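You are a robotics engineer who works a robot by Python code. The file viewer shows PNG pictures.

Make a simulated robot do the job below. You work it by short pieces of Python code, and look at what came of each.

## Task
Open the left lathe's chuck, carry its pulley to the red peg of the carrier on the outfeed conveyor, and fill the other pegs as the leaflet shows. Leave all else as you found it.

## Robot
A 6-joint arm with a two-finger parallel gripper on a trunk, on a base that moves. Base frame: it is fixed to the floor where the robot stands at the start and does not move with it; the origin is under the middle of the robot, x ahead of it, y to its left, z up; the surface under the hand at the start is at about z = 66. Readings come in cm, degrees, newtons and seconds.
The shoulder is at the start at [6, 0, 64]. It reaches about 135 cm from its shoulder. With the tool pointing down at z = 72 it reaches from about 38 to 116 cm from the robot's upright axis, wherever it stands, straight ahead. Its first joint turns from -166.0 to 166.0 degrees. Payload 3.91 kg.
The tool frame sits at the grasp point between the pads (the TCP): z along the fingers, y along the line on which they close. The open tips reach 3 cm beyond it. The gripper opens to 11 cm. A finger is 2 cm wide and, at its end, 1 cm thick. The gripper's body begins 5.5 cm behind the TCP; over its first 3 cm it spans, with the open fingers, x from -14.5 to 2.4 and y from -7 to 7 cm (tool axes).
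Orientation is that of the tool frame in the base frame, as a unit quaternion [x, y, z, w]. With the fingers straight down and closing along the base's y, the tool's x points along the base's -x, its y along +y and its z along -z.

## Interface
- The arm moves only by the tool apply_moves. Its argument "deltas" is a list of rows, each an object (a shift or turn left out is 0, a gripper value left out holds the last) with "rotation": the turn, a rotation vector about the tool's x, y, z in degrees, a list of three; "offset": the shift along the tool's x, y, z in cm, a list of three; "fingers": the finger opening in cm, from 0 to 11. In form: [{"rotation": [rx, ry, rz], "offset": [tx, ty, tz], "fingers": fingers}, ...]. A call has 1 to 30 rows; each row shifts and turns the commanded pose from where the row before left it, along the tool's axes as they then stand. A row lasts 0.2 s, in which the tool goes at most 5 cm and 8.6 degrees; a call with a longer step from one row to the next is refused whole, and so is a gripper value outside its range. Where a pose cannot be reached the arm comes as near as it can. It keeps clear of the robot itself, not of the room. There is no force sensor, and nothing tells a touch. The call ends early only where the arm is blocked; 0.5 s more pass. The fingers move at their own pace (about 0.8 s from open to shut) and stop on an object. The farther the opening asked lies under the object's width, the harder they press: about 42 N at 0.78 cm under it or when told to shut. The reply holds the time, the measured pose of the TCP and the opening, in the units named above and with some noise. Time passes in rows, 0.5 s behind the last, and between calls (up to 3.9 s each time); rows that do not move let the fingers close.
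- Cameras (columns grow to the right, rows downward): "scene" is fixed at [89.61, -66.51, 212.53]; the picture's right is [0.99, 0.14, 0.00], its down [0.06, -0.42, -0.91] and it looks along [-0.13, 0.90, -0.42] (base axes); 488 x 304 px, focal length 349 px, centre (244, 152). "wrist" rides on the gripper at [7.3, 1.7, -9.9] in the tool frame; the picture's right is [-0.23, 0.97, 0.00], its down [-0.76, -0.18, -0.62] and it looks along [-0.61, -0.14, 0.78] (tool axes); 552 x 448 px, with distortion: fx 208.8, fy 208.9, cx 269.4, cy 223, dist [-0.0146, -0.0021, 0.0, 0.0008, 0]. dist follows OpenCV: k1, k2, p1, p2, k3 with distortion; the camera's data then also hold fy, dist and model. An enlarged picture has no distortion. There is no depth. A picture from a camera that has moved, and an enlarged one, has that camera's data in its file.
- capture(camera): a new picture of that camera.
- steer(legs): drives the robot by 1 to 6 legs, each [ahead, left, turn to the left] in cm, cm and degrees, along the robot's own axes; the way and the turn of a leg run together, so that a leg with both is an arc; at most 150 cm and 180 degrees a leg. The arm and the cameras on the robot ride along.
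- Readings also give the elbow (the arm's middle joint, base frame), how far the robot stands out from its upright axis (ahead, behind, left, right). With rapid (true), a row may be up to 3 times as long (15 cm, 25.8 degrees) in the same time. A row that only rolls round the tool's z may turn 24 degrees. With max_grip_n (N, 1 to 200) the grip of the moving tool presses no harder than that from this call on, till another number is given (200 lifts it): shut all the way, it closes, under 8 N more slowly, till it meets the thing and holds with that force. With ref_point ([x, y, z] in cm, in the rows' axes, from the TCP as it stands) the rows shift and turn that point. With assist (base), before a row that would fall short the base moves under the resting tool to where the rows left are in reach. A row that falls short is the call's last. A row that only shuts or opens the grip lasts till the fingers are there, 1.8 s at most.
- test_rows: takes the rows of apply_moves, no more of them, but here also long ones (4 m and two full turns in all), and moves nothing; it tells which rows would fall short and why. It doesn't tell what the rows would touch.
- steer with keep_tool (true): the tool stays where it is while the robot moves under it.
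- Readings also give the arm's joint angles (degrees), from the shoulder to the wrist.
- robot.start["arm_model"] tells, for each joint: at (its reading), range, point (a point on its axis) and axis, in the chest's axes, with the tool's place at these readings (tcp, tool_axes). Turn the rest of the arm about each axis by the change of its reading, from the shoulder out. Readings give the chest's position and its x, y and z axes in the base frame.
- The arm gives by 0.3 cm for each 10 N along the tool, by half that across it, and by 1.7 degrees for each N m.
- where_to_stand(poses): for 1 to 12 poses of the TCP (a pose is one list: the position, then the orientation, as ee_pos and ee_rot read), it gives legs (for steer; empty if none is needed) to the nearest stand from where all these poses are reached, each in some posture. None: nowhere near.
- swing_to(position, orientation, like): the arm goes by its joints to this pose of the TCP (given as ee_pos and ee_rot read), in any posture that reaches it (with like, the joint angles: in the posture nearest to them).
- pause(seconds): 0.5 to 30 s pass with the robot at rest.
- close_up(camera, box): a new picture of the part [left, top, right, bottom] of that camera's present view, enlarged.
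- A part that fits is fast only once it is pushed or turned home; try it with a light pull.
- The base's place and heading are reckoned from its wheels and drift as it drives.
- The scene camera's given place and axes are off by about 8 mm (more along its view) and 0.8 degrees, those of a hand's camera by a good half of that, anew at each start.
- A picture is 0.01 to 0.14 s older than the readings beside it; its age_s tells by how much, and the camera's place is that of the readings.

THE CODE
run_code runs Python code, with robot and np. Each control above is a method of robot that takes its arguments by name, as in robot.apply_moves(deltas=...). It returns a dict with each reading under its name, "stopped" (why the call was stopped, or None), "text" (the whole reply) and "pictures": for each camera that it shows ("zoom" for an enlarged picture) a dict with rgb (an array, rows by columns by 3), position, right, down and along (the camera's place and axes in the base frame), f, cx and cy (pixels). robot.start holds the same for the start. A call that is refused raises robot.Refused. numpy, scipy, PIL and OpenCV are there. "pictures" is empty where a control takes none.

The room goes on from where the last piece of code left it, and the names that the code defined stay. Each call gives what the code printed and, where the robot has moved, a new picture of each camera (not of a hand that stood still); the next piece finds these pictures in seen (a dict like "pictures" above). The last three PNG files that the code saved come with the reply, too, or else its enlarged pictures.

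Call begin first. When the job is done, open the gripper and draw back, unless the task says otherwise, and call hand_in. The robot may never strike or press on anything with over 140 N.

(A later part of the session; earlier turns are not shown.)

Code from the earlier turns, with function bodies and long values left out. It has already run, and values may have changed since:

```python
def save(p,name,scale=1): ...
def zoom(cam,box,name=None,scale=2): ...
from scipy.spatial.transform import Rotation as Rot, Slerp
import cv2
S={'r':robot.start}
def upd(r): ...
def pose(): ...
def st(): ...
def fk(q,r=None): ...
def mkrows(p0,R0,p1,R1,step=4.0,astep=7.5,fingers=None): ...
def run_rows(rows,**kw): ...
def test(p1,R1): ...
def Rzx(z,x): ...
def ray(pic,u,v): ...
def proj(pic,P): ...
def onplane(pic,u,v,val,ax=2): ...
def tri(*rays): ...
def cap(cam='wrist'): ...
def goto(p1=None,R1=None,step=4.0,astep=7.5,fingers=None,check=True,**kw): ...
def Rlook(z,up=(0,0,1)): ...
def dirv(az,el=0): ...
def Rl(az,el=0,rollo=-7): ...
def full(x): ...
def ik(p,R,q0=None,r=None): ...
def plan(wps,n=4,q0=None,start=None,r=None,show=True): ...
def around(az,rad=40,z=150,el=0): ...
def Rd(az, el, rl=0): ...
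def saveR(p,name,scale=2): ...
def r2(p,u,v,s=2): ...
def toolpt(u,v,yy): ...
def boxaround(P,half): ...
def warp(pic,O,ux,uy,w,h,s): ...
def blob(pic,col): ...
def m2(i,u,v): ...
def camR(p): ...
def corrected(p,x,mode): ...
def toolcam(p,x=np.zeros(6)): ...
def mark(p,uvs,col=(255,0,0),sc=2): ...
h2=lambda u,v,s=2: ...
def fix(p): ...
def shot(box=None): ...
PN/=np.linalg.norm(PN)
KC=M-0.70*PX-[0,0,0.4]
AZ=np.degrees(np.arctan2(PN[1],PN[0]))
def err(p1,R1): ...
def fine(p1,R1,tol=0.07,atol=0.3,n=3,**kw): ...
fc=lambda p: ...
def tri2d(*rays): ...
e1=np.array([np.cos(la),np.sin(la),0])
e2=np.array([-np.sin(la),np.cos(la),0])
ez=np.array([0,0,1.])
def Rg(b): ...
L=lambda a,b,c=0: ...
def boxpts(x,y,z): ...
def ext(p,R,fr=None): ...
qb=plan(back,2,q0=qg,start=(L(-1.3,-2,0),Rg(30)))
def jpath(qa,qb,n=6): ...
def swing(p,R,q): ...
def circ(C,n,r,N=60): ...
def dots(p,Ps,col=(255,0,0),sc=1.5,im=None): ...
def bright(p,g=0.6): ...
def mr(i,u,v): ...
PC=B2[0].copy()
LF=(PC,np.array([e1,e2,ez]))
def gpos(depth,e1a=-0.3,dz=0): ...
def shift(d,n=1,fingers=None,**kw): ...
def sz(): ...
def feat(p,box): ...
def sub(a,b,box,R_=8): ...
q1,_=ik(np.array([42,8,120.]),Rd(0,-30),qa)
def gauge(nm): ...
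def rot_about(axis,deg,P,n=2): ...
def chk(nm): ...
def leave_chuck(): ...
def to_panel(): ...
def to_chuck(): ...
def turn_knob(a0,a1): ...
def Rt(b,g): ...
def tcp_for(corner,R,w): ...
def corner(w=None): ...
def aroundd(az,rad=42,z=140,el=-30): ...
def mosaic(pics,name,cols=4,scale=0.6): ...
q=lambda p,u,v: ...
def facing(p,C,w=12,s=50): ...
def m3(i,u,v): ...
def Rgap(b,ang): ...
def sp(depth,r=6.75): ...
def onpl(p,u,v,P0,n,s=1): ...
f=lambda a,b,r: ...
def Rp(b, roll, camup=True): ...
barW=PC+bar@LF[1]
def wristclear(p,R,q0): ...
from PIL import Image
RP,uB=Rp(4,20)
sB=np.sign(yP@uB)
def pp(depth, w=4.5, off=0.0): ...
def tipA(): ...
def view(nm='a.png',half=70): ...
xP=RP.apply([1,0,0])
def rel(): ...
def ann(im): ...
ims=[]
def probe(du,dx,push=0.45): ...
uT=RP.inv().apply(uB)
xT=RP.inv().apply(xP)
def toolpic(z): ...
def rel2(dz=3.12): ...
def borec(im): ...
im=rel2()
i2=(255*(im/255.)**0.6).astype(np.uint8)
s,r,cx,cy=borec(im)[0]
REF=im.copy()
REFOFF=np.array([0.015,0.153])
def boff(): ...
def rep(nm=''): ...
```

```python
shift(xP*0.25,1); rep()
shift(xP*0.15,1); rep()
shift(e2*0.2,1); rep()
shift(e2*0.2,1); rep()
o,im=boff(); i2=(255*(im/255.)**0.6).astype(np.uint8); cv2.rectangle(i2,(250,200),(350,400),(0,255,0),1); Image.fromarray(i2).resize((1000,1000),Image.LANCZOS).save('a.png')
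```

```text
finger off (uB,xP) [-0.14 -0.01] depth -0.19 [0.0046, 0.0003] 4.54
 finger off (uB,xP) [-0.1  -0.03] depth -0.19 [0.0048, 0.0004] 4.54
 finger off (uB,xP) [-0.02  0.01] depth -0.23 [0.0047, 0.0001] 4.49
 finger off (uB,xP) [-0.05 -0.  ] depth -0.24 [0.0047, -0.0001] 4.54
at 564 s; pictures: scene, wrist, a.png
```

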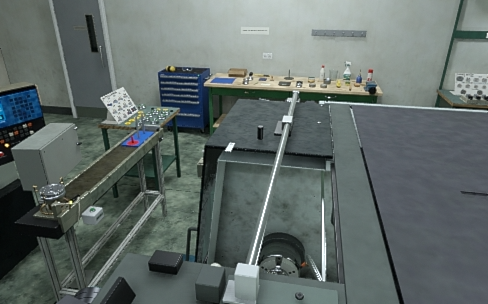

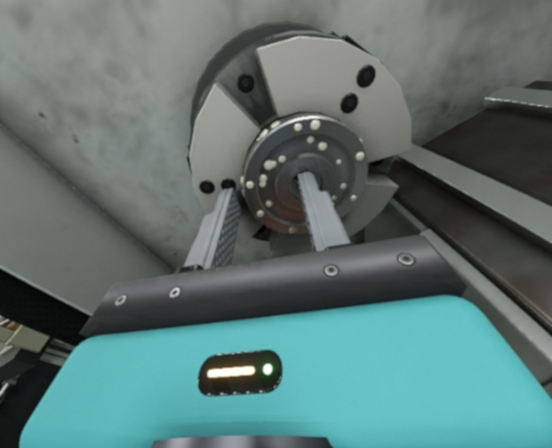

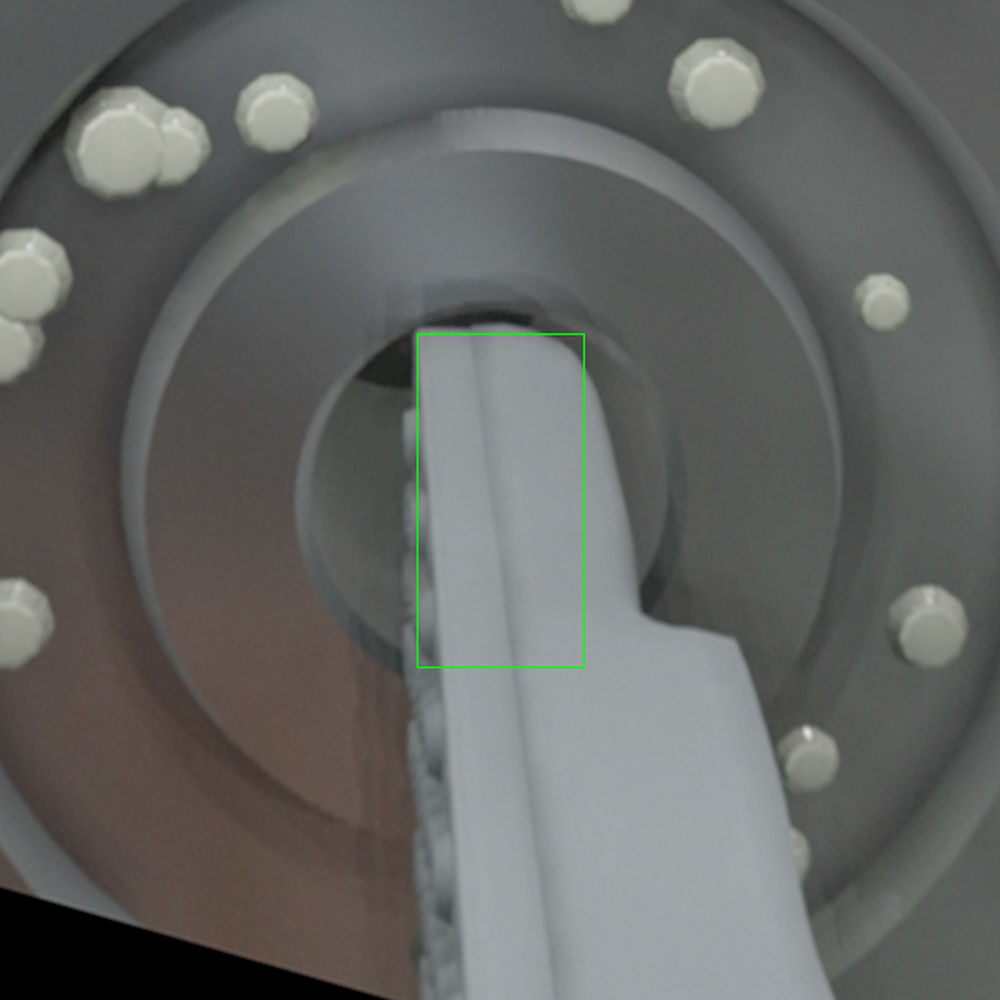

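```python
import time
shift(-e2*1.6,3); print(tipA())
q0=S['r']['joint angles']
wps=[(L(-7,-6.5,0.5),RP),(L(-9,-8,0),Rg(34))]
q=plan(wps,n=4)
p0,R0=pose()
for p1,R1 in wps:
    for s in np.linspace(0,1,5):
        R=R0*Rot.from_rotvec((R0.inv()*R1).as_rotvec()*s); pt=p0+(p1-p0)*s; c,q0=wristclear(pt,R,q0); print(round(c,1),ext(pt,R,LF)['box'],ext(pt,R,LF)['fing'])
    p0,R0=p1,R1
print(Rg(34).as_matrix().T@LF[1].T)
```

```text
[-0.2  -1.02  0.  ]
[-13.  18.  90. -85. -70. -89.] err 0.0 elbow [ 29.   5. 119.] wrist [ 81.  17. 106.]
[-12.  17.  91. -85. -70. -89.] err 0.0 elbow [ 28.   5. 119.] wrist [ 80.  16. 106.]
[-12.  16.  93. -84. -70. -90.] err 0.0 elbow [ 27.   5. 120.] wrist [ 79.  16. 106.]
[-12.  15.  94. -84. -71. -90.] err 0.0 elbow [ 26.   4. 120.] wrist [ 78.  15. 106.]
-
[-13.  13.  99. -76. -65. -78.] err 0.0 elbow [ 24.   4. 121.] wrist [ 75.  15. 105.]
[-14.  10. 103. -69. -59. -66.] err 0.0 elbow [ 21.   4. 121.] wrist [ 72.  16. 104.]
[-15.   8. 106. -63. -51. -52.] err 0.0 elbow [ 18.   3. 122.] wrist [ 69.  17. 104.]
[-17.   5. 108. -60. -41. -37.] err 0.0 elbow [ 16.   3. 123.] wrist [ 66.  18. 105.]
-
2.2 ([-14.0, -19.6, -15.1], [-1.7, -8.9, -5.4]) ([-10.0, -9.8, -2.3], [3.9, -0.3, 4.3])
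2.6 ([-15.0, -20.3, -15.3], [-2.7, -9.6, -5.5]) ([-11.0, -10.5, -2.4], [2.8, -1.0, 4.2])
3.3 ([-16.0, -21.0, -15.4], [-3.7, -10.3, -5.6]) ([-12.0, -11.1, -2.5], [1.8, -1.7, 4.1])
4.1 ([-17.0, -21.6, -15.5], [-4.7, -11.0, -5.8]) ([-13.0, -11.8, -2.7], [0.8, -2.4, 4.0])
4.9 ([-18.0, -22.3, -15.6], [-5.8, -11.6, -5.9]) ([-14.0, -12.5, -2.8], [-0.2, -3.0, 3.9])
4.9 ([-18.0, -22.3, -15.6], [-5.8, -11.6, -5.9]) ([-14.0, -12.5, -2.8], [-0.2, -3.0, 3.9])
7.6 ([-23.4, -21.4, -15.7], [-9.9, -9.4, -4.0]) ([-14.4, -13.2, -4.7], [-1.1, -3.0, 5.4])
10.7 ([-27.6, -19.8, -13.8], [-13.8, -7.1, -1.2]) ([-14.3, -13.6, -6.2], [-2.5, -3.3, 6.5])
13.8 ([-30.0, -17.9, -10.1], [-17.1, -5.2, 1.9]) ([-13.8, -13.6, -6.9], [-4.4, -3.9, 7.0])
16.6 ([-30.5, -15.8, -5.0], [-19.5, -3.9, 5.0]) ([-12.9, -13.1, -6.7], [-6.5, -5.0, 6.7])
[[ 0.83 -0.56 -0.  ]
 [ 0.    0.   -1.  ]
 [ 0.56  0.83  0.  ]]
at 565 s; pictures: scene, wrist
```

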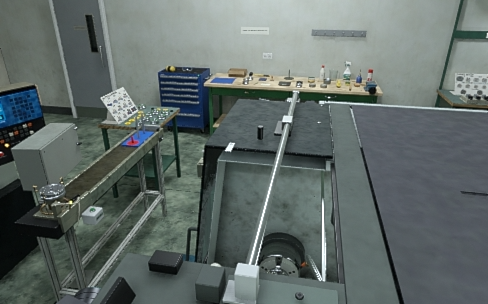

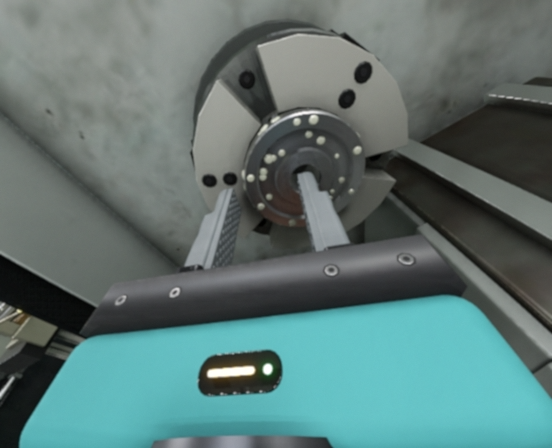

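```python
for w in wps: goto(*w,step=2,astep=5)
for w in [(L(-15,-10,0),Rg(38)),(L(-28,-17,3),Rg(44)),(L(-42,-22,12),Rg(48))]: goto(*w,step=3)
swing([42,8,120],Rd(0,-30),q1); st()
goto(fingers=11)
to_panel(); st()
a=shot(); saveR(a,'a.png',2)
print(KC,PN,AZ)
```

```text
t 578.2 pos [41.97, 7.96, 120.0] rot [0.003, 0.866, 0.001, 0.5] w 4.48 
 q [-24.0, -37.6, 0.0, 115.0, -28.2, 48.5, 32.5] base [-0.11, -0.08, -0.0] elbow [-23.63, -13.16, 113.97] out [45.0, 33.3, 30.5, 30.5] stopped None
t 587.2 pos [25.02, -42.04, 121.02] rot [0.077, 0.75, -0.068, 0.653] w 11.0 
 q [91.6, -21.1, 0.0, 112.8, 82.3, 79.6, -90.5] base [-0.11, -0.08, -0.0] elbow [6.7, 17.03, 121.07] out [30.5, 30.5, 30.5, 49.1] stopped None
[ 40.49 -44.23 118.54] [ 0.96 -0.29  0.  ] -16.580304761513606
at 587 s; pictures: scene, wrist, a.png
```

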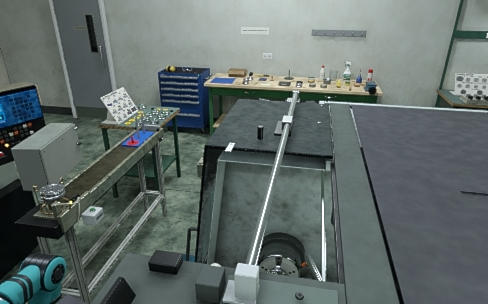

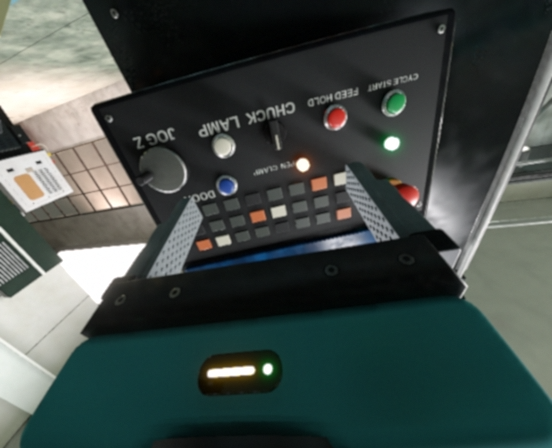

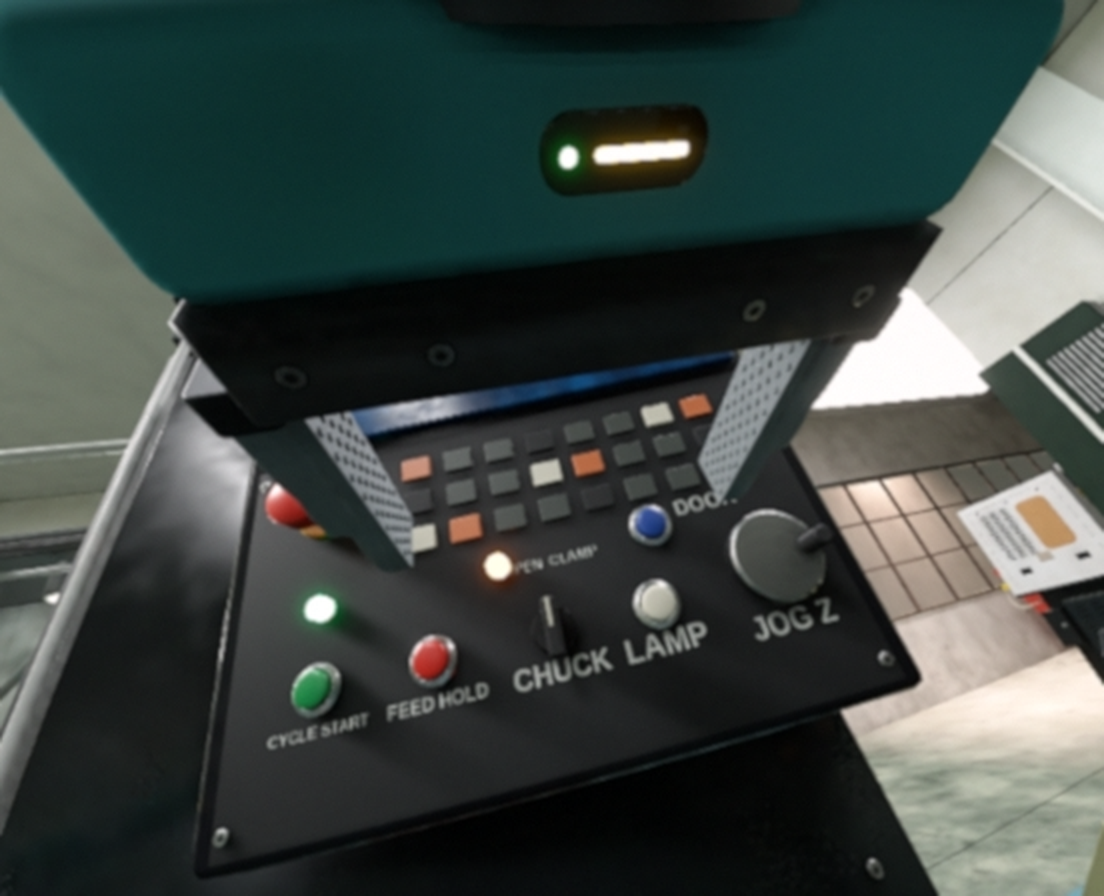

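```python
goto([22,-41,140],Rd(-14,8)); st()
a=shot(); saveR(a,'a.png',2)
```

```text
t 588.9 pos [21.84, -41.15, 140.07] rot [0.081, 0.65, -0.092, 0.75] w 11.0 
 q [96.4, -20.2, 0.0, 97.9, 96.4, 80.8, -78.8] base [-0.11, -0.08, -0.0] elbow [7.74, 16.08, 121.22] out [30.5, 30.5, 30.5, 48.3] stopped None
at 589 s; pictures: scene, wrist, a.png
```

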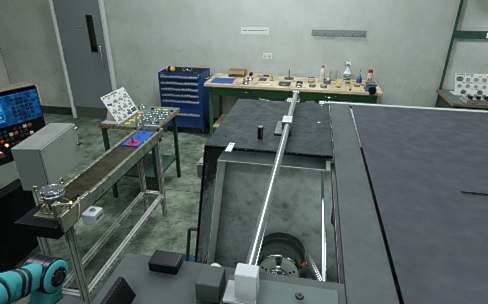

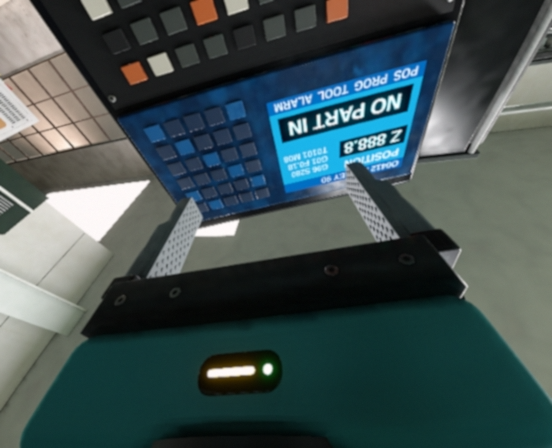

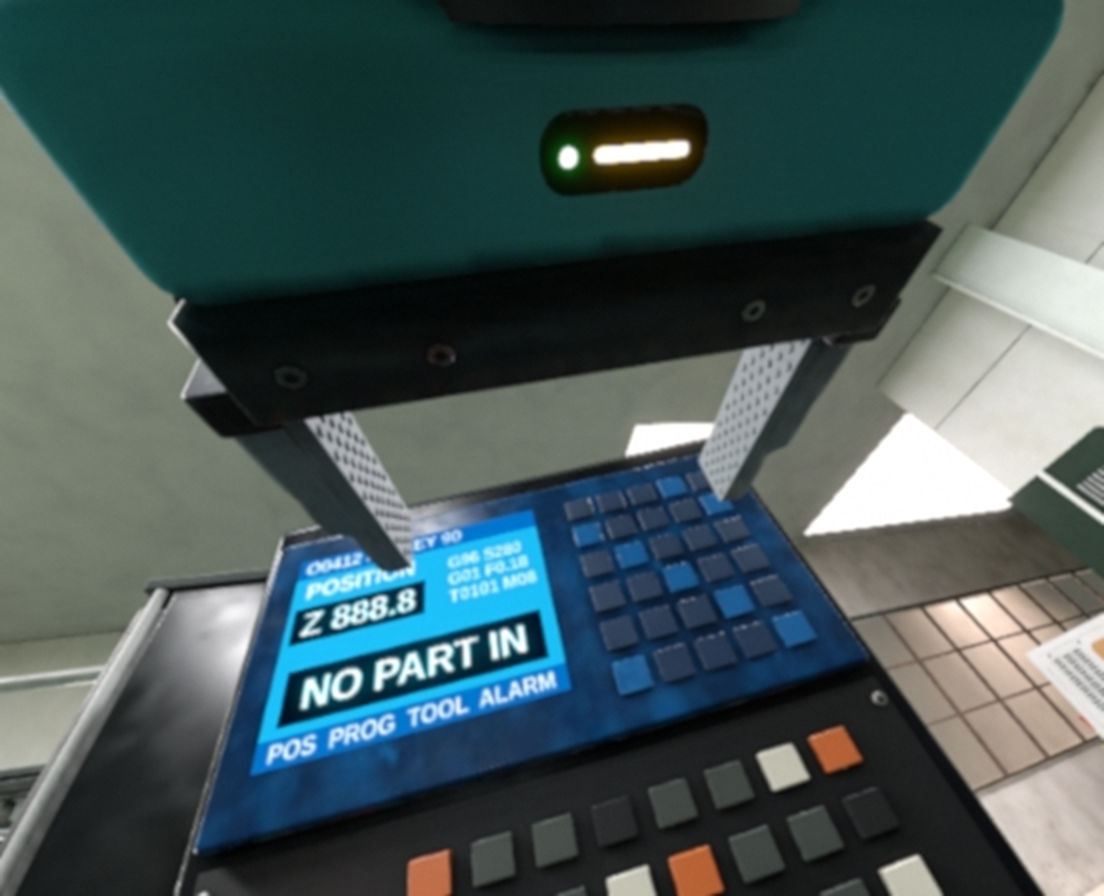

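```python
for w in [([24,-30,124],Rd(-20,-20)),([31,-12,122],Rd(-15,-30)),([42,8,120],Rd(0,-30))]: goto(*w)
st()
wps=[([36,25,125],Rd(35,-30)),([18,42,130],Rd(70,-30)),([0,45,135],Rd(90,-30))]
plan(wps,n=3)
for w in wps: goto(*w)
st(); a=shot(); saveR(a,'a.png',2)
```

```text
t 596.5 pos [41.78, 8.04, 120.13] rot [-0.002, 0.866, 0.0, 0.5] w 11.0 
 q [-24.3, -37.8, 0.0, 114.8, -28.2, 48.9, 32.0] base [-0.11, -0.08, -0.0] elbow [-23.9, -13.29, 113.68] out [44.8, 33.4, 30.5, 30.5] stopped None
[-31. -37. 113. -23.  48.  26.] err 0.0 elbow [-22. -17. 114.] wrist [ 22.  10. 132.]
[-38. -36. 111. -17.  48.  19.] err 0.0 elbow [-19. -19. 114.] wrist [ 22.  12. 134.]
[-44. -34. 108. -10.  47.  11.] err 0.0 elbow [-16. -21. 115.] wrist [ 21.  15. 135.]
-
[-56. -34. 106. -11.  49.  12.] err 0.0 elbow [-11. -24. 116.] wrist [ 18.  18. 137.]
[-67. -32. 103. -10.  49.  11.] err 0.0 elbow [ -5. -25. 117.] wrist [ 15.  21. 139.]
[-76. -28. 100.  -7.  49.   8.] err 0.0 elbow [  0. -24. 118.] wrist [ 12.  25. 140.]
-
[-85. -28.  98.  -9.  51.  10.] err 0.0 elbow [  4. -24. 118.] wrist [  8.  26. 142.]
[-94. -27.  95. -11.  53.  12.] err 0.0 elbow [  7. -23. 119.] wrist [  4.  26. 144.]
[-102.  -25.   92.  -13.   54.   14.] err 0.0 elbow [ 10. -20. 120.] wrist [  0.  27. 145.]
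-
t 602.5 pos [0.1, 45.11, 135.49] rot [-0.61, 0.615, 0.354, 0.353] w 11.0 
 q [-102.6, -24.5, 0.0, 91.3, -13.4, 54.6, 14.6] base [-0.11, -0.08, -0.0] elbow [10.35, -20.05, 119.99] out [30.5, 30.5, 48.2, 30.5] stopped None
at 602 s; pictures: scene, wrist, a.png
```

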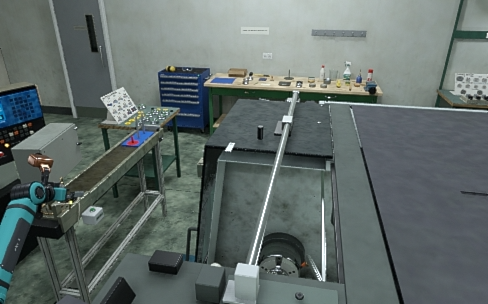

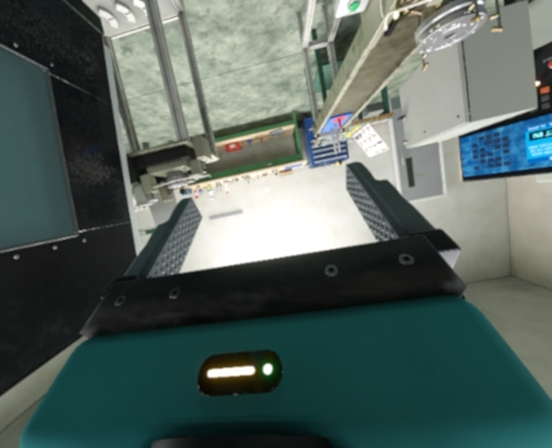

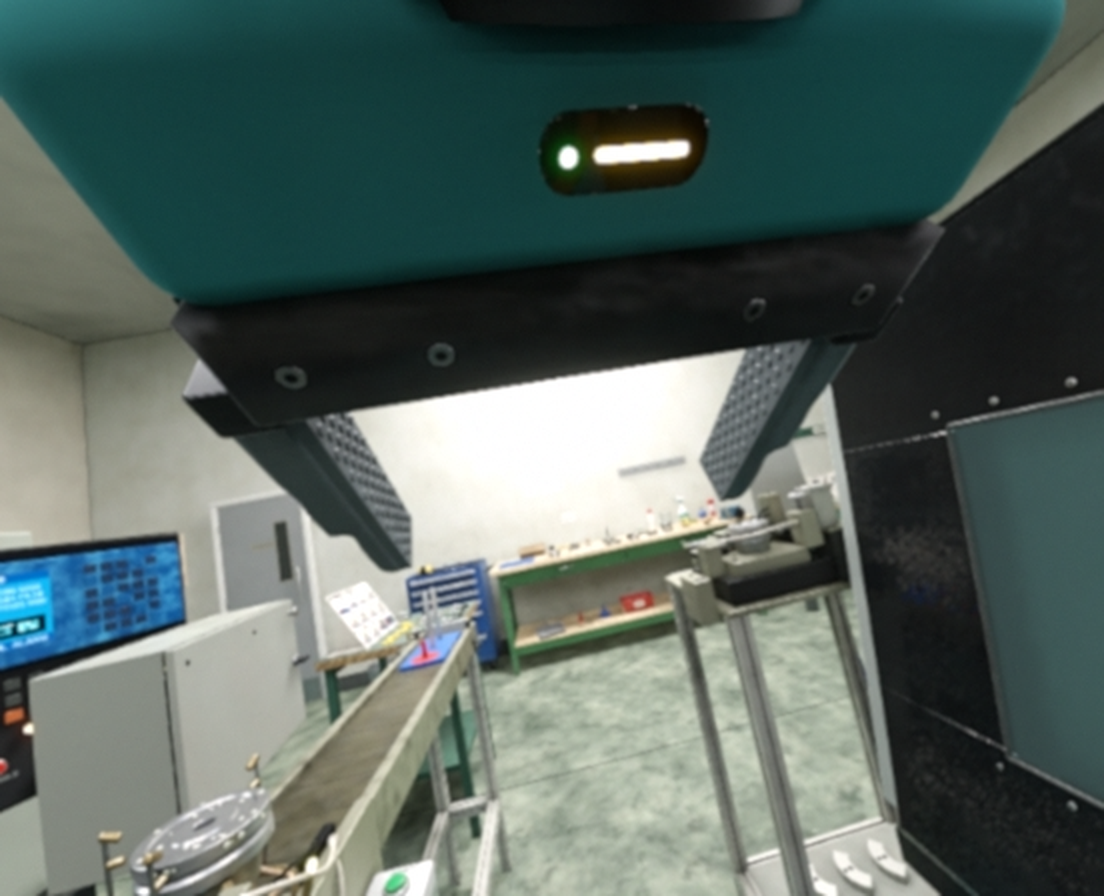

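```python
wps=[([-15,42,140],Rd(125,-30)),([-28,35,142],Rd(160,-35))]
plan(wps,n=3)
for w in wps: goto(*w)
st(); a=shot(); saveR(a,'a.png',2)
```

```text
[-105.  -24.   89.   -4.   55.    4.] err 0.0 elbow [ 11. -19. 120.] wrist [ -1.  27. 147.]
[-108.  -23.   87.    5.   56.   -5.] err 0.0 elbow [ 12. -18. 120.] wrist [ -3.  27. 149.]
[-111.  -21.   84.   14.   59.  -14.] err 0.0 elbow [ 12. -16. 121.] wrist [ -5.  27. 150.]
-
[-114.  -20.   81.   21.   63.  -22.] err 0.0 elbow [ 12. -14. 121.] wrist [ -7.  28. 151.]
[-118.  -18.   79.   27.   69.  -29.] err 0.0 elbow [ 12. -12. 122.] wrist [ -9.  28. 153.]
[-122.  -15.   75.   32.   74.  -34.] err 0.0 elbow [ 12.  -9. 123.] wrist [-12.  29. 154.]
-
t 606.5 pos [-27.96, 35.35, 142.04] rot [0.874, -0.155, -0.454, -0.08] w 11.0 
 q [-121.8, -14.5, 0.0, 74.6, 31.6, 74.2, -33.7] base [-0.11, -0.08, -0.0] elbow [11.43, -8.78, 122.58] out [30.5, 33.0, 42.6, 30.5] stopped None
at 606 s; pictures: scene, wrist, a.png
```

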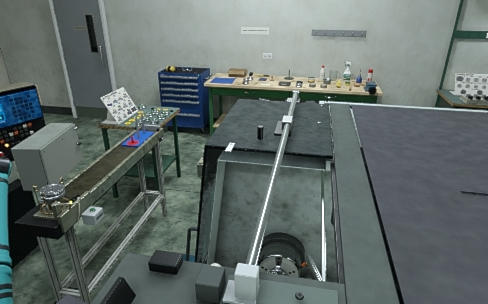

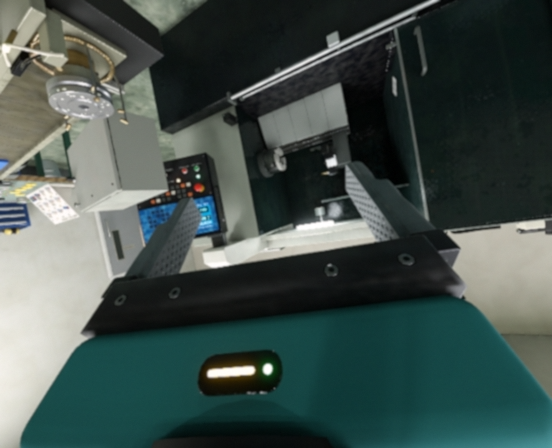

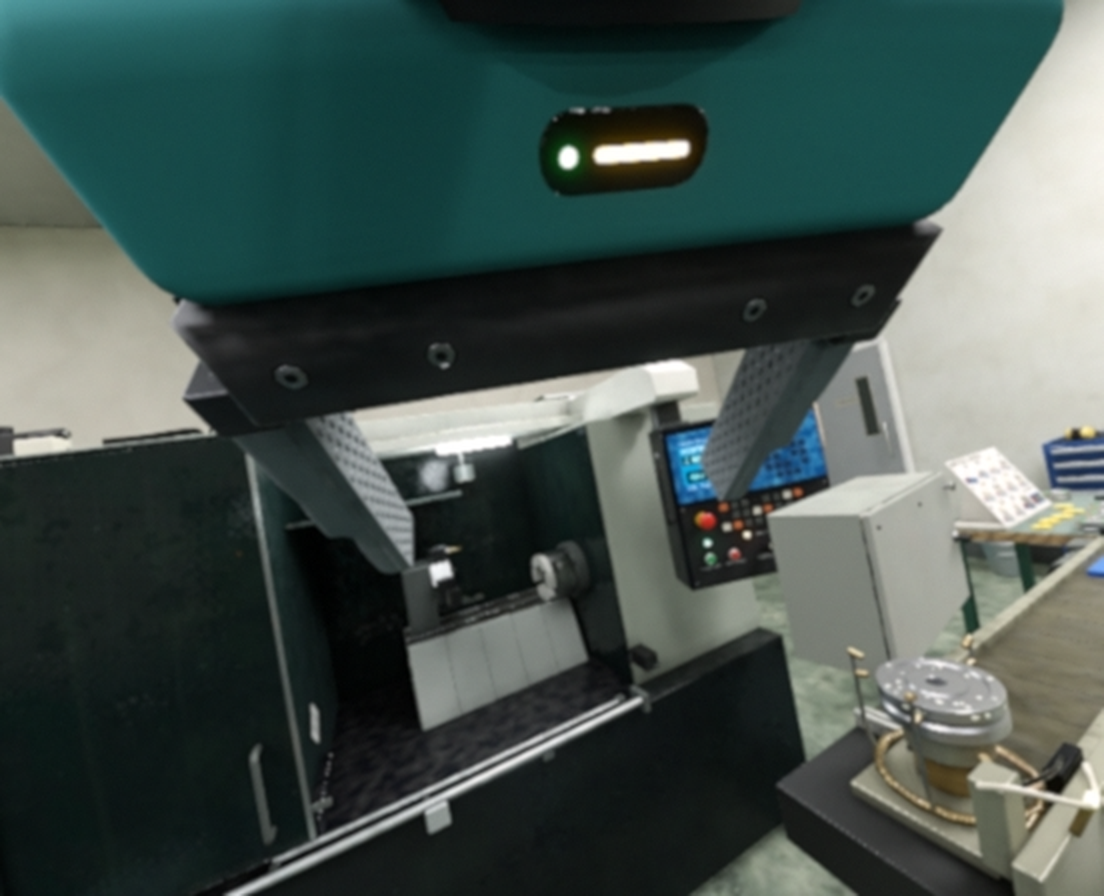

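```python
a=shot([245,140,299,184]); saveR(bright(a),'a.png',1.6)
b=shot([155,150,225,207]); saveR(bright(b),'b.png',1.6)
```

```text
at 606 s; pictures: a.png, b.png
```

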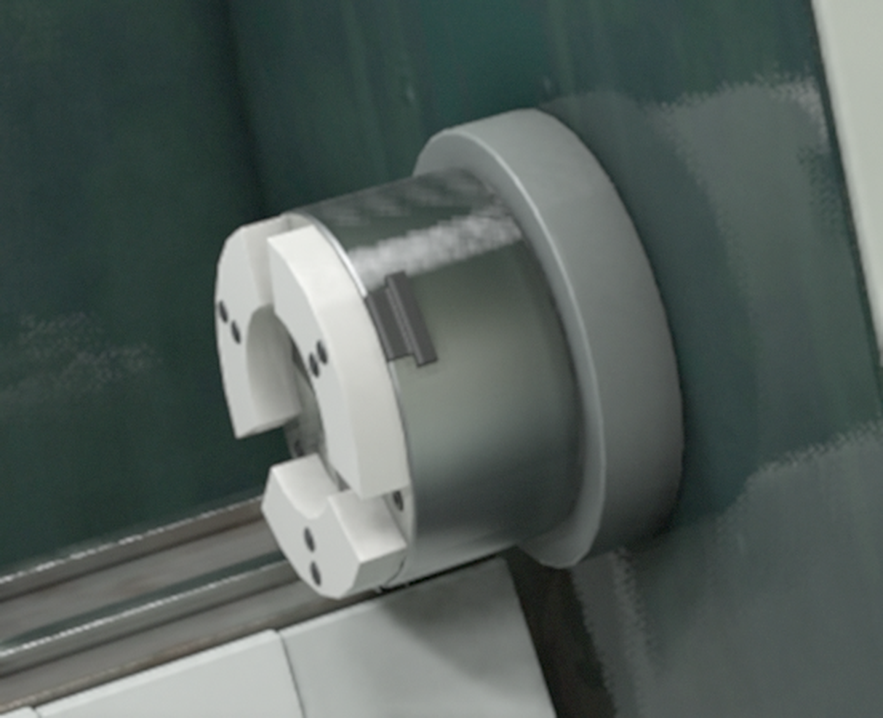

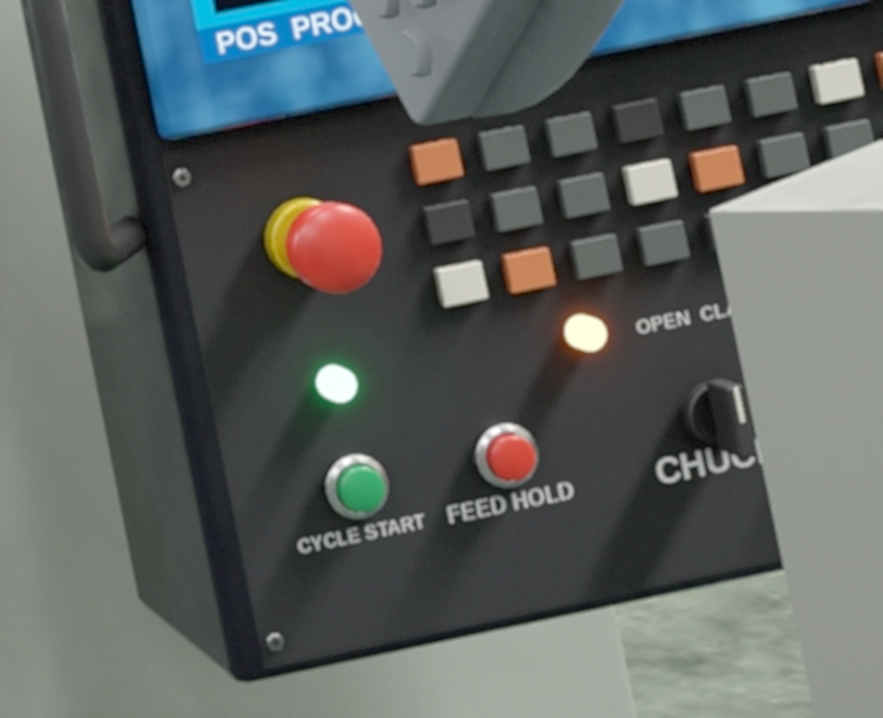

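```python
qg=np.array([-17,5,0,108,-60,-41,-37.])
def gp(b,depth,e1a=-0.2,dz=0):
    s,c=np.sin(np.radians(b)),np.cos(np.radians(b))
    # the leading tip corner (x=-1) at the given depth, at e1=e1a-1*c
    R=Rg(b); corner=L(e1a-c,depth,dz)
    return corner-R.apply([-1,0,3])
for b in [8,10,12,15]:
    for d in [1.0,-1.5]:
        p=gp(b,d); c,q_=wristclear(p,Rg(b),qg); print(b,d,round(c,2),q_.round(0),ext(p,Rg(b),LF))
print(barW.shape, ((barW-PC)@LF[1].T).min(0),((barW-PC)@LF[1].T).max(0))
print(Rg(10).apply([-1,0,3])@LF[1].T,Rg(10).apply([1,0,3])@LF[1].T)
```

```text
8 1.0 1.5 [-14.  22.   0.  87. -81. -65. -20.] {'fing': ([-2.4, -7.7, -6.7], [0.8, 1.0, 6.7]), 'body': ([-5.6, -13.3, -7.0], [1.0, -7.1, 7.0]), 'cam': ([3.5, -16.6, -3.5], [7.7, -12.4, 0.0]), 'box': ([-18.1, -16.2, -5.0], [-10.3, -5.4, 5.0])}
8 -1.5 0.78 [-12.  21.   0.  88. -82. -67. -20.] {'fing': ([-2.4, -10.2, -6.7], [0.8, -1.5, 6.7]), 'body': ([-5.6, -15.8, -7.0], [1.0, -9.6, 7.0]), 'cam': ([3.5, -19.1, -3.5], [7.7, -14.9, 0.0]), 'box': ([-18.1, -18.7, -5.0], [-10.3, -7.9, 5.0])}
10 1.0 2.23 [-14.  21.   0.  88. -80. -63. -21.] {'fing': ([-2.7, -7.7, -6.7], [0.8, 1.0, 6.7]), 'body': ([-6.1, -13.4, -7.0], [0.7, -6.9, 7.0]), 'cam': ([2.9, -16.9, -3.5], [7.2, -12.5, 0.0]), 'box': ([-18.7, -15.8, -5.0], [-10.5, -4.9, 5.0])}
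10 -1.5 1.48 [-13.  20.   0.  89. -81. -64. -21.] {'fing': ([-2.7, -10.2, -6.7], [0.8, -1.5, 6.7]), 'body': ([-6.1, -15.9, -7.0], [0.7, -9.4, 7.0]), 'cam': ([2.9, -19.4, -3.5], [7.2, -15.0, 0.0]), 'box': ([-18.7, -18.3, -5.0], [-10.5, -7.4, 5.0])}
12 1.0 2.94 [-15.  20.   0.  89. -79. -61. -22.] {'fing': ([-2.9, -7.7, -6.7], [0.8, 1.0, 6.7]), 'body': ([-6.5, -13.4, -7.0], [0.4, -6.8, 7.0]), 'cam': ([2.3, -17.2, -3.5], [6.7, -12.7, 0.0]), 'box': ([-19.2, -15.4, -5.0], [-10.8, -4.3, 5.0])}
12 -1.5 2.2 [-13.  19.   0.  90. -80. -62. -22.] {'fing': ([-2.9, -10.2, -6.7], [0.8, -1.5, 6.7]), 'body': ([-6.5, -15.9, -7.0], [0.4, -9.3, 7.0]), 'cam': ([2.3, -19.7, -3.5], [6.7, -15.2, 0.0]), 'box': ([-19.2, -17.9, -5.0], [-10.8, -6.8, 5.0])}
15 1.0 3.99 [-15.  19.   0.  90. -77. -58. -23.] {'fing': ([-3.4, -7.7, -6.7], [0.8, 1.0, 6.7]), 'body': ([-7.2, -13.4, -7.0], [-0.1, -6.6, 7.0]), 'cam': ([1.4, -17.5, -3.5], [5.9, -12.9, 0.0]), 'box': ([-20.0, -14.8, -5.0], [-11.1, -3.5, 5.0])}
15 -1.5 3.32 [-13.  18.   0.  91. -78. -59. -23.] {'fing': ([-3.4, -10.2, -6.7], [0.8, -1.5, 6.7]), 'body': ([-7.2, -15.9, -7.0], [-0.1, -9.1, 7.0]), 'cam': ([1.4, -20.0, -3.5], [5.9, -15.4, 0.0]), 'box': ([-20.0, -17.3, -5.0], [-11.1, -6.0, 5.0])}
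(248, 3) [  3.  -32.5  -2. ] [  4.5 -20.2   4.5]
[-0.46  3.13  0.  ] [1.51 2.78 0.  ]
at 606 s; pictures: none, as the robot has not moved
```

```python
for w in [([-15,42,140],Rd(125,-30)),([0,45,135],Rd(90,-30)),([18,42,130],Rd(70,-30)),([36,25,125],Rd(35,-30)),([42,8,120],Rd(0,-30))]: goto(*w)
st()
swing(L(-42,-22,12),Rg(48),qb)
for w in [(L(-28,-17,3),Rg(44)),(L(-15,-10,0),Rg(38)),(L(-7,-7,0),Rg(34))]: goto(*w,step=3)
st()
B=14
goto(gp(B,-0.8)-e1*4,Rg(B),step=2,astep=4)
fine(gp(B,-0.6),Rg(B),step=1.5); st()
z=shot(boxaround(PC,110))
im=dots(z,np.vstack([circ(PC,e2,1.1),circ(PC,e2,4.5)]),sc=2); Image.fromarray(im).save('a.png')
```

```text
t 615.3 pos [41.82, 7.91, 119.71] rot [-0.001, 0.866, 0.0, 0.501] w 11.0 
 q [-23.7, -37.8, 0.0, 115.3, -27.9, 48.3, 31.8] base [-0.11, -0.08, -0.0] elbow [-24.13, -12.81, 113.75] out [44.9, 33.5, 30.5, 30.5] stopped None
t 623.1 pos [80.67, 35.09, 105.06] rot [-0.668, 0.231, -0.233, 0.668] w 11.0 
 q [-17.1, 7.4, 0.0, 105.3, -60.6, -40.9, -36.9] base [-0.11, -0.08, -0.0] elbow [17.65, 3.51, 122.04] out [83.3, 30.5, 39.1, 30.5] stopped None
err [ 0.04  0.07 -0.21] [-0.15  0.11 -0.03] w 11.0
t 627.6 pos [86.93, 37.69, 105.28] rot [-0.697, 0.113, -0.114, 0.699] w 11.0 
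 q [-13.8, 18.2, 0.0, 90.6, -78.2, -59.8, -22.4] base [-0.11, -0.08, -0.0] elbow [28.41, 5.82, 118.88] out [92.9, 30.5, 40.9, 30.5] stopped None
at 628 s; pictures: scene, wrist, a.png
```

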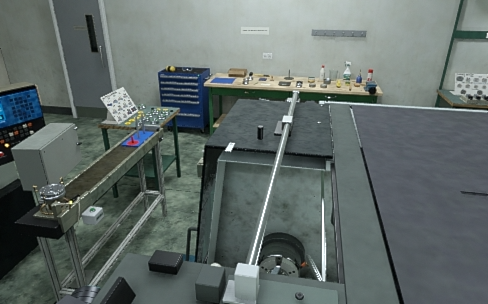

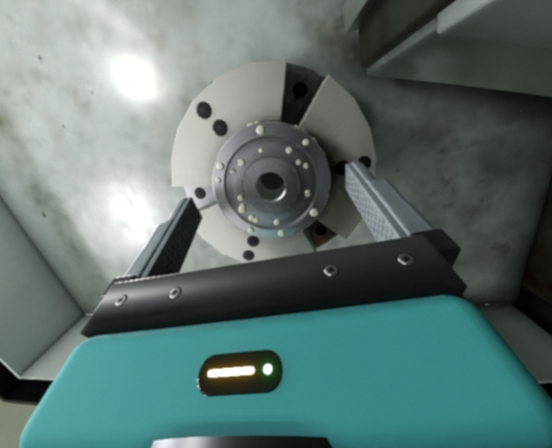

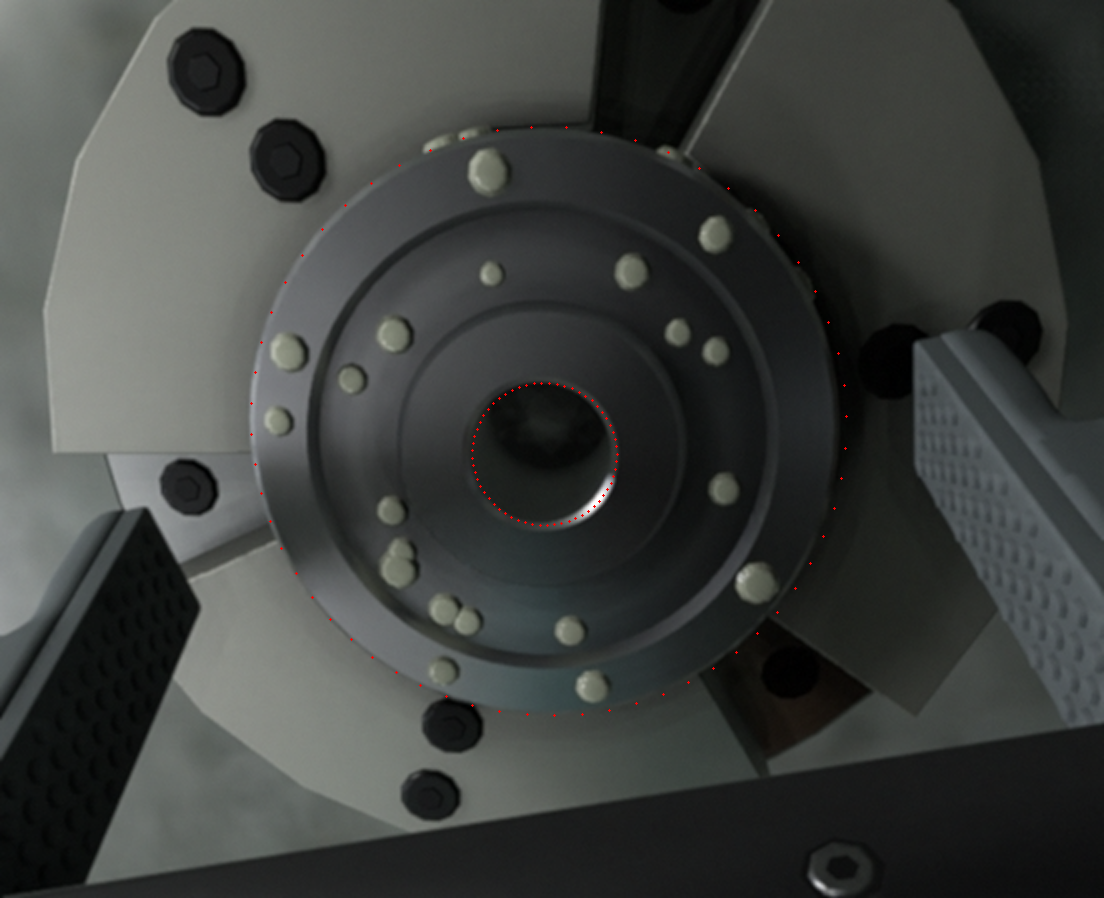

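```python
shift(-ez*0.15,1)
goto(gp(B,0.92),Rg(B),step=0.6); print(err(gp(B,0.92),Rg(B)),S['r']['chest axes'][2])
upd(robot.apply_moves(deltas=[{'fingers':0}],max_grip_n=200)); st()
pA,RA=pose(); T1=sz(); W0=shot([200,110,350,232])
gauge('grip')
for i in range(6):
    shift(-e2*0.2,1); gauge('pull %.1f'%(0.2*(i+1)))
    if ((pose()[0]-pA)@e2)<-0.45: break
W1=shot([200,110,350,232]); mosaic([W0,W1,T1,sz()],'a.png',2,1)
```

```text
(array([ 0.21,  0.11, -0.07]), array([ 0.35, -0.39,  0.38])) [0.0044, 0.0011, 1.0]
t 630.7 pos [86.88, 39.21, 104.96] rot [0.701, -0.117, 0.114, -0.694] w 9.01 
 q [-14.9, 18.4, 0.0, 90.3, -78.4, -58.1, -22.0] base [-0.11, -0.08, -0.0] elbow [28.33, 5.95, 118.58] out [92.8, 30.5, 42.4, 30.5] stopped None
grip pos [0. 0. 0.] w 9.01 tilt [0.0044, 0.0011] yaw 0.0 [-14.9, 18.4, 0.0, 90.3, -78.4, -58.1, -22.0] None
pull 0.2 pos [ 0.   -0.01 -0.01] w 9.01 tilt [0.0045, 0.0011] yaw 0.0 [-14.9, 18.4, 0.0, 90.3, -78.2, -58.2, -22.3] None
pull 0.4 pos [-0.01 -0.02 -0.01] w 9.01 tilt [0.0046, 0.0015] yaw 0.0003 [-14.8, 18.4, 0.0, 90.4, -78.1, -58.3, -22.4] None
pull 0.6 pos [-0.02 -0.03 -0.01] w 9.01 tilt [0.0046, 0.0018] yaw 0.0005 [-14.8, 18.4, 0.0, 90.4, -78.2, -58.4, -22.4] None
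pull 0.8 pos [-0.02 -0.04 -0.01] w 9.0 tilt [0.0047, 0.0023] yaw 0.0006 [-14.7, 18.4, 0.0, 90.3, -78.2, -58.6, -22.3] None
pull 1.0 pos [-0.01 -0.05 -0.01] w 9.0 tilt [0.0048, 0.0028] yaw 0.0007 [-14.6, 18.4, 0.0, 90.3, -78.3, -58.7, -22.3] None
pull 1.2 pos [-0.04 -0.42  0.1 ] w 9.02 tilt [0.0047, 0.0031] yaw 0.0003 [-14.4, 18.3, 0.0, 90.4, -78.4, -59.1, -22.3] None
at 633 s; pictures: scene, wrist, a.png
```

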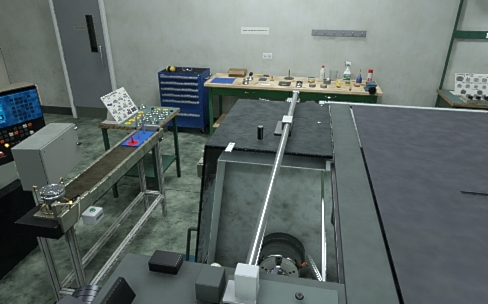

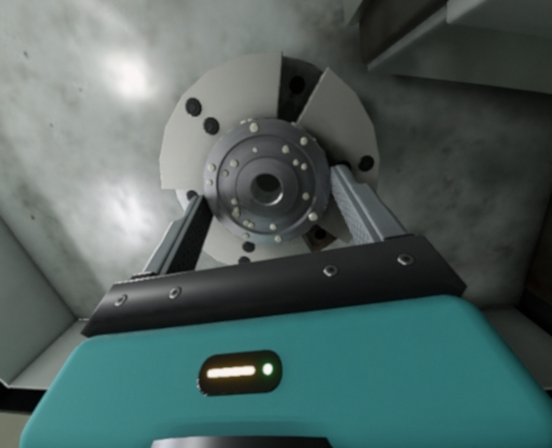

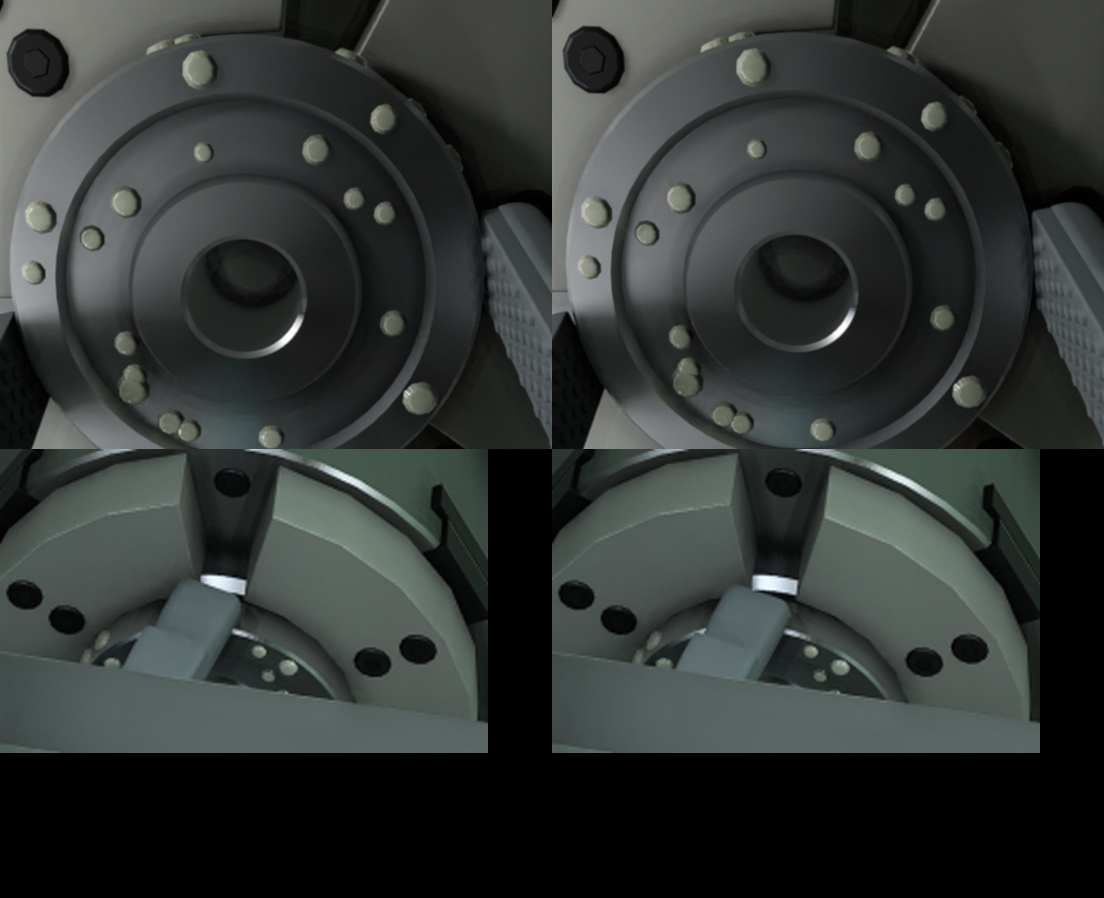

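```python
for i in range(3):
    upd(robot.pause(seconds=2)); chk('hold')
mosaic([T1,sz()],'a.png',2,1)
```

```text
hold pos [-0.05 -0.44  0.1 ] w 9.0 tilt [0.0047, 0.0031] yaw 0.0002 [-14.4, 18.3, 0.0, 90.4, -78.5, -59.1, -22.2] None
    rot [ 0.21 -0.42  0.57] drops [-0.27  0.07] screws [-0.19 -0.4 ]
hold pos [-0.05 -0.44  0.1 ] w 9.0 tilt [0.0047, 0.0031] yaw 0.0002 [-14.4, 18.3, 0.0, 90.4, -78.5, -59.1, -22.2] None
    rot [ 0.21 -0.42  0.57] drops [-0.35  0.16] screws [-0.17 -0.4 ]
hold pos [-0.04 -0.45  0.1 ] w 9.0 tilt [0.0047, 0.0031] yaw 0.0002 [-14.4, 18.3, 0.0, 90.4, -78.5, -59.1, -22.2] None
    rot [ 0.21 -0.42  0.57] drops [-0.37  0.25] screws [-0.15 -0.41]
at 639 s; pictures: scene, wrist, a.png
```

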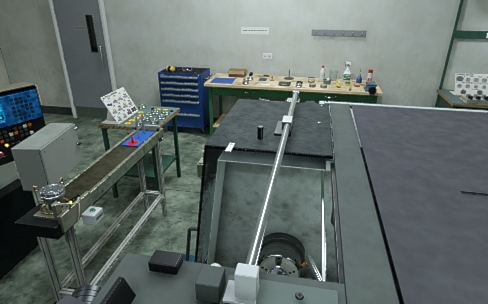

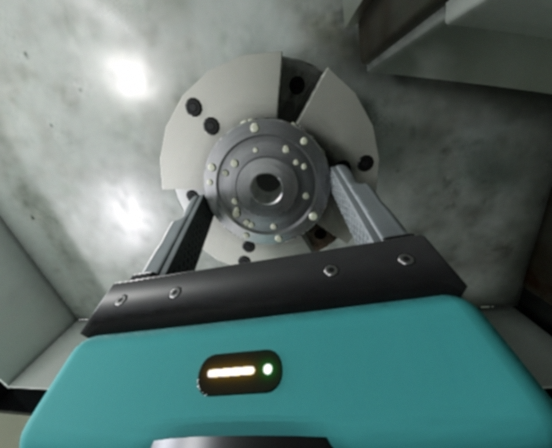

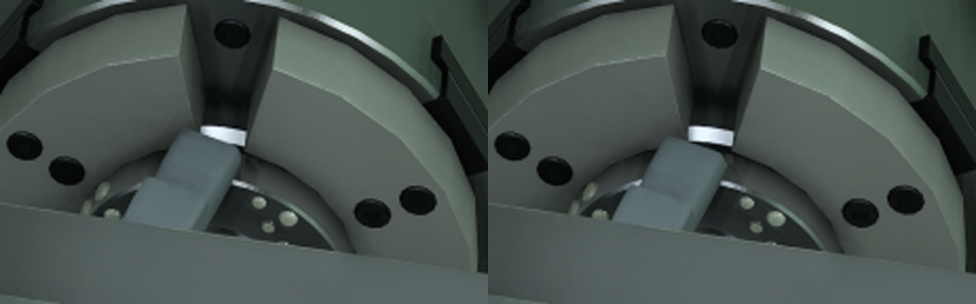

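```python
def meas(n=3):
    o=[]
    for i in range(n):
        t=sz(); o.append(np.r_[sub(T1,t,(270,205,305,236)),sub(T1,t,(350,180,445,236))])
    return np.mean(o,0).round(2),np.std(o,0).round(2)
print(meas())
for i in range(2):
    upd(robot.pause(seconds=25)); gauge('hold'); print(meas())
```

```text
(array([-0.37,  0.25, -0.15, -0.41], dtype=float32), array([0., 0., 0., 0.], dtype=float32))
hold pos [ 0.   -0.67  0.07] w 9.0 tilt [0.0046, 0.0028] yaw 0.0002 [-14.4, 18.3, 0.0, 90.4, -78.5, -59.1, -22.2] None
(array([-0.02,  1.52, -0.09, -0.41], dtype=float32), array([0., 0., 0., 0.], dtype=float32))
hold pos [ 0.09 -1.24  0.08] w 0.0 tilt [0.0044, 0.001] yaw 0.0 [-14.1, 18.1, 0.0, 90.8, -78.6, -59.0, -22.2] None
(array([-0.19,  1.64, -0.09, -0.42], dtype=float32), array([0., 0., 0., 0.], dtype=float32))
at 689 s; pictures: scene, wrist, 1021_zoom.png, 1022_zoom.png, 1023_zoom.png
```

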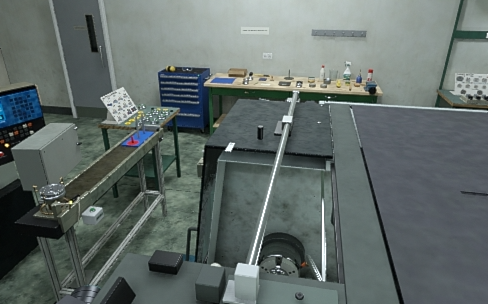

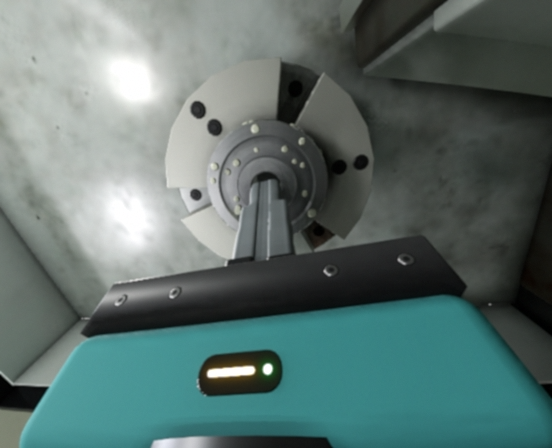

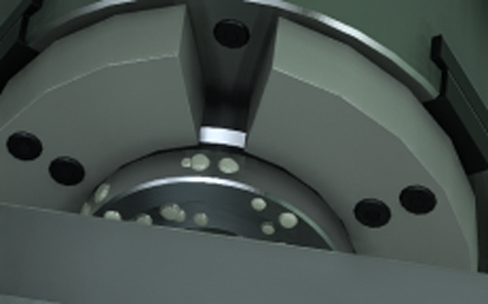

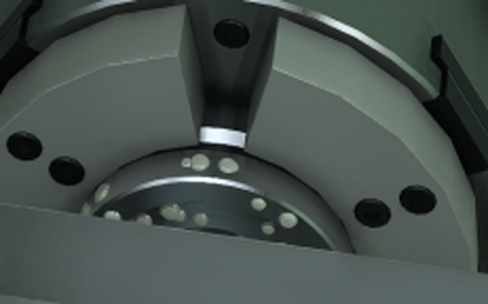

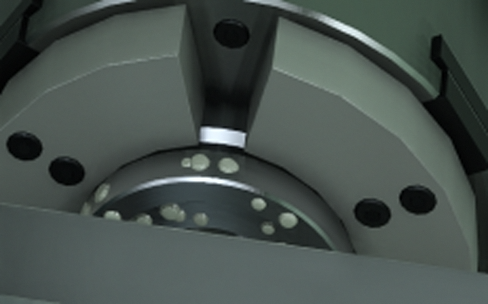

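```python
def corner():
    p,R=pose(); return (p+R.apply([-1,0,3])-PC)@LF[1].T
def regrip(depth=0.95,e1a=0.3):
    upd(robot.apply_moves(deltas=[{'fingers':10.2}]))
    goto(gp(B,depth,e1a),Rg(B),step=0.7)
    e,a=err(gp(B,depth,e1a),Rg(B))
    if np.linalg.norm(e)>0.15 and S['r']['chest axes'][2][1]>0.0007: goto(gp(B,depth,e1a),Rg(B),check=False)
    upd(robot.apply_moves(deltas=[{'fingers':0}],max_grip_n=200))
    print('grip',corner().round(2),S['r']['width'],S['r']['chest axes'][2][:2])
def ease(maxd,target=0.0029,tmax=200,dt=4):
    p0=pose()[0]; t0=S['r']['time'] if 'time' in S['r'] else None; s=0; n=0
    shift(-e2*0.8,4); s=0.8
    while n*dt<tmax:
        d=-(pose()[0]-p0)@e2; tl=S['r']['chest axes'][2][1]
        if d>maxd or S['r']['width']<8.8 or S['r']['stopped']: break
        if tl<target and s-d<1.05: shift(-e2*0.07,1); s+=0.07
        upd(robot.pause(seconds=dt)); n+=1
    print('ease: n',n,'s %.2f d %.2f'%(s,d),'tilt',tl,'w',S['r']['width'])
    # unload
    shift(e2*max(0,s-d-0.1),2)
    return d
print(list(S['r'].keys()))
shift(-e2*0.3,1); upd(robot.apply_moves(deltas=[{'fingers':10.2}]))
T2=sz()
t0=time.time(); regrip(); ease(0.55); print(time.time()-t0)
upd(robot.apply_moves(deltas=[{'fingers':10.2}]))
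T3=sz(); print(sub(T1,T3,(270,205,305,228),R_=12),sub(T1,T3,(350,180,445,226)))
mosaic([T2,T3],'a.png',2,1.2)
```

```text
['stopped', 'text', 't', 'ee_pos', 'ee_rot', 'width', 'joint angles', 'elbow', 'robot x, y, heading', 'stands out', 'chest position', 'chest axes', 'pictures']
grip [-0.7   0.94 -0.09] 9.01 [0.0045, 0.0011]
ease: n 6 s 1.15 d 0.67 tilt 0.0022 w 9.01
28.200762033462524
[0.09 2.58] [ 0.06 -0.38]
at 721 s; pictures: scene, wrist, a.png
```

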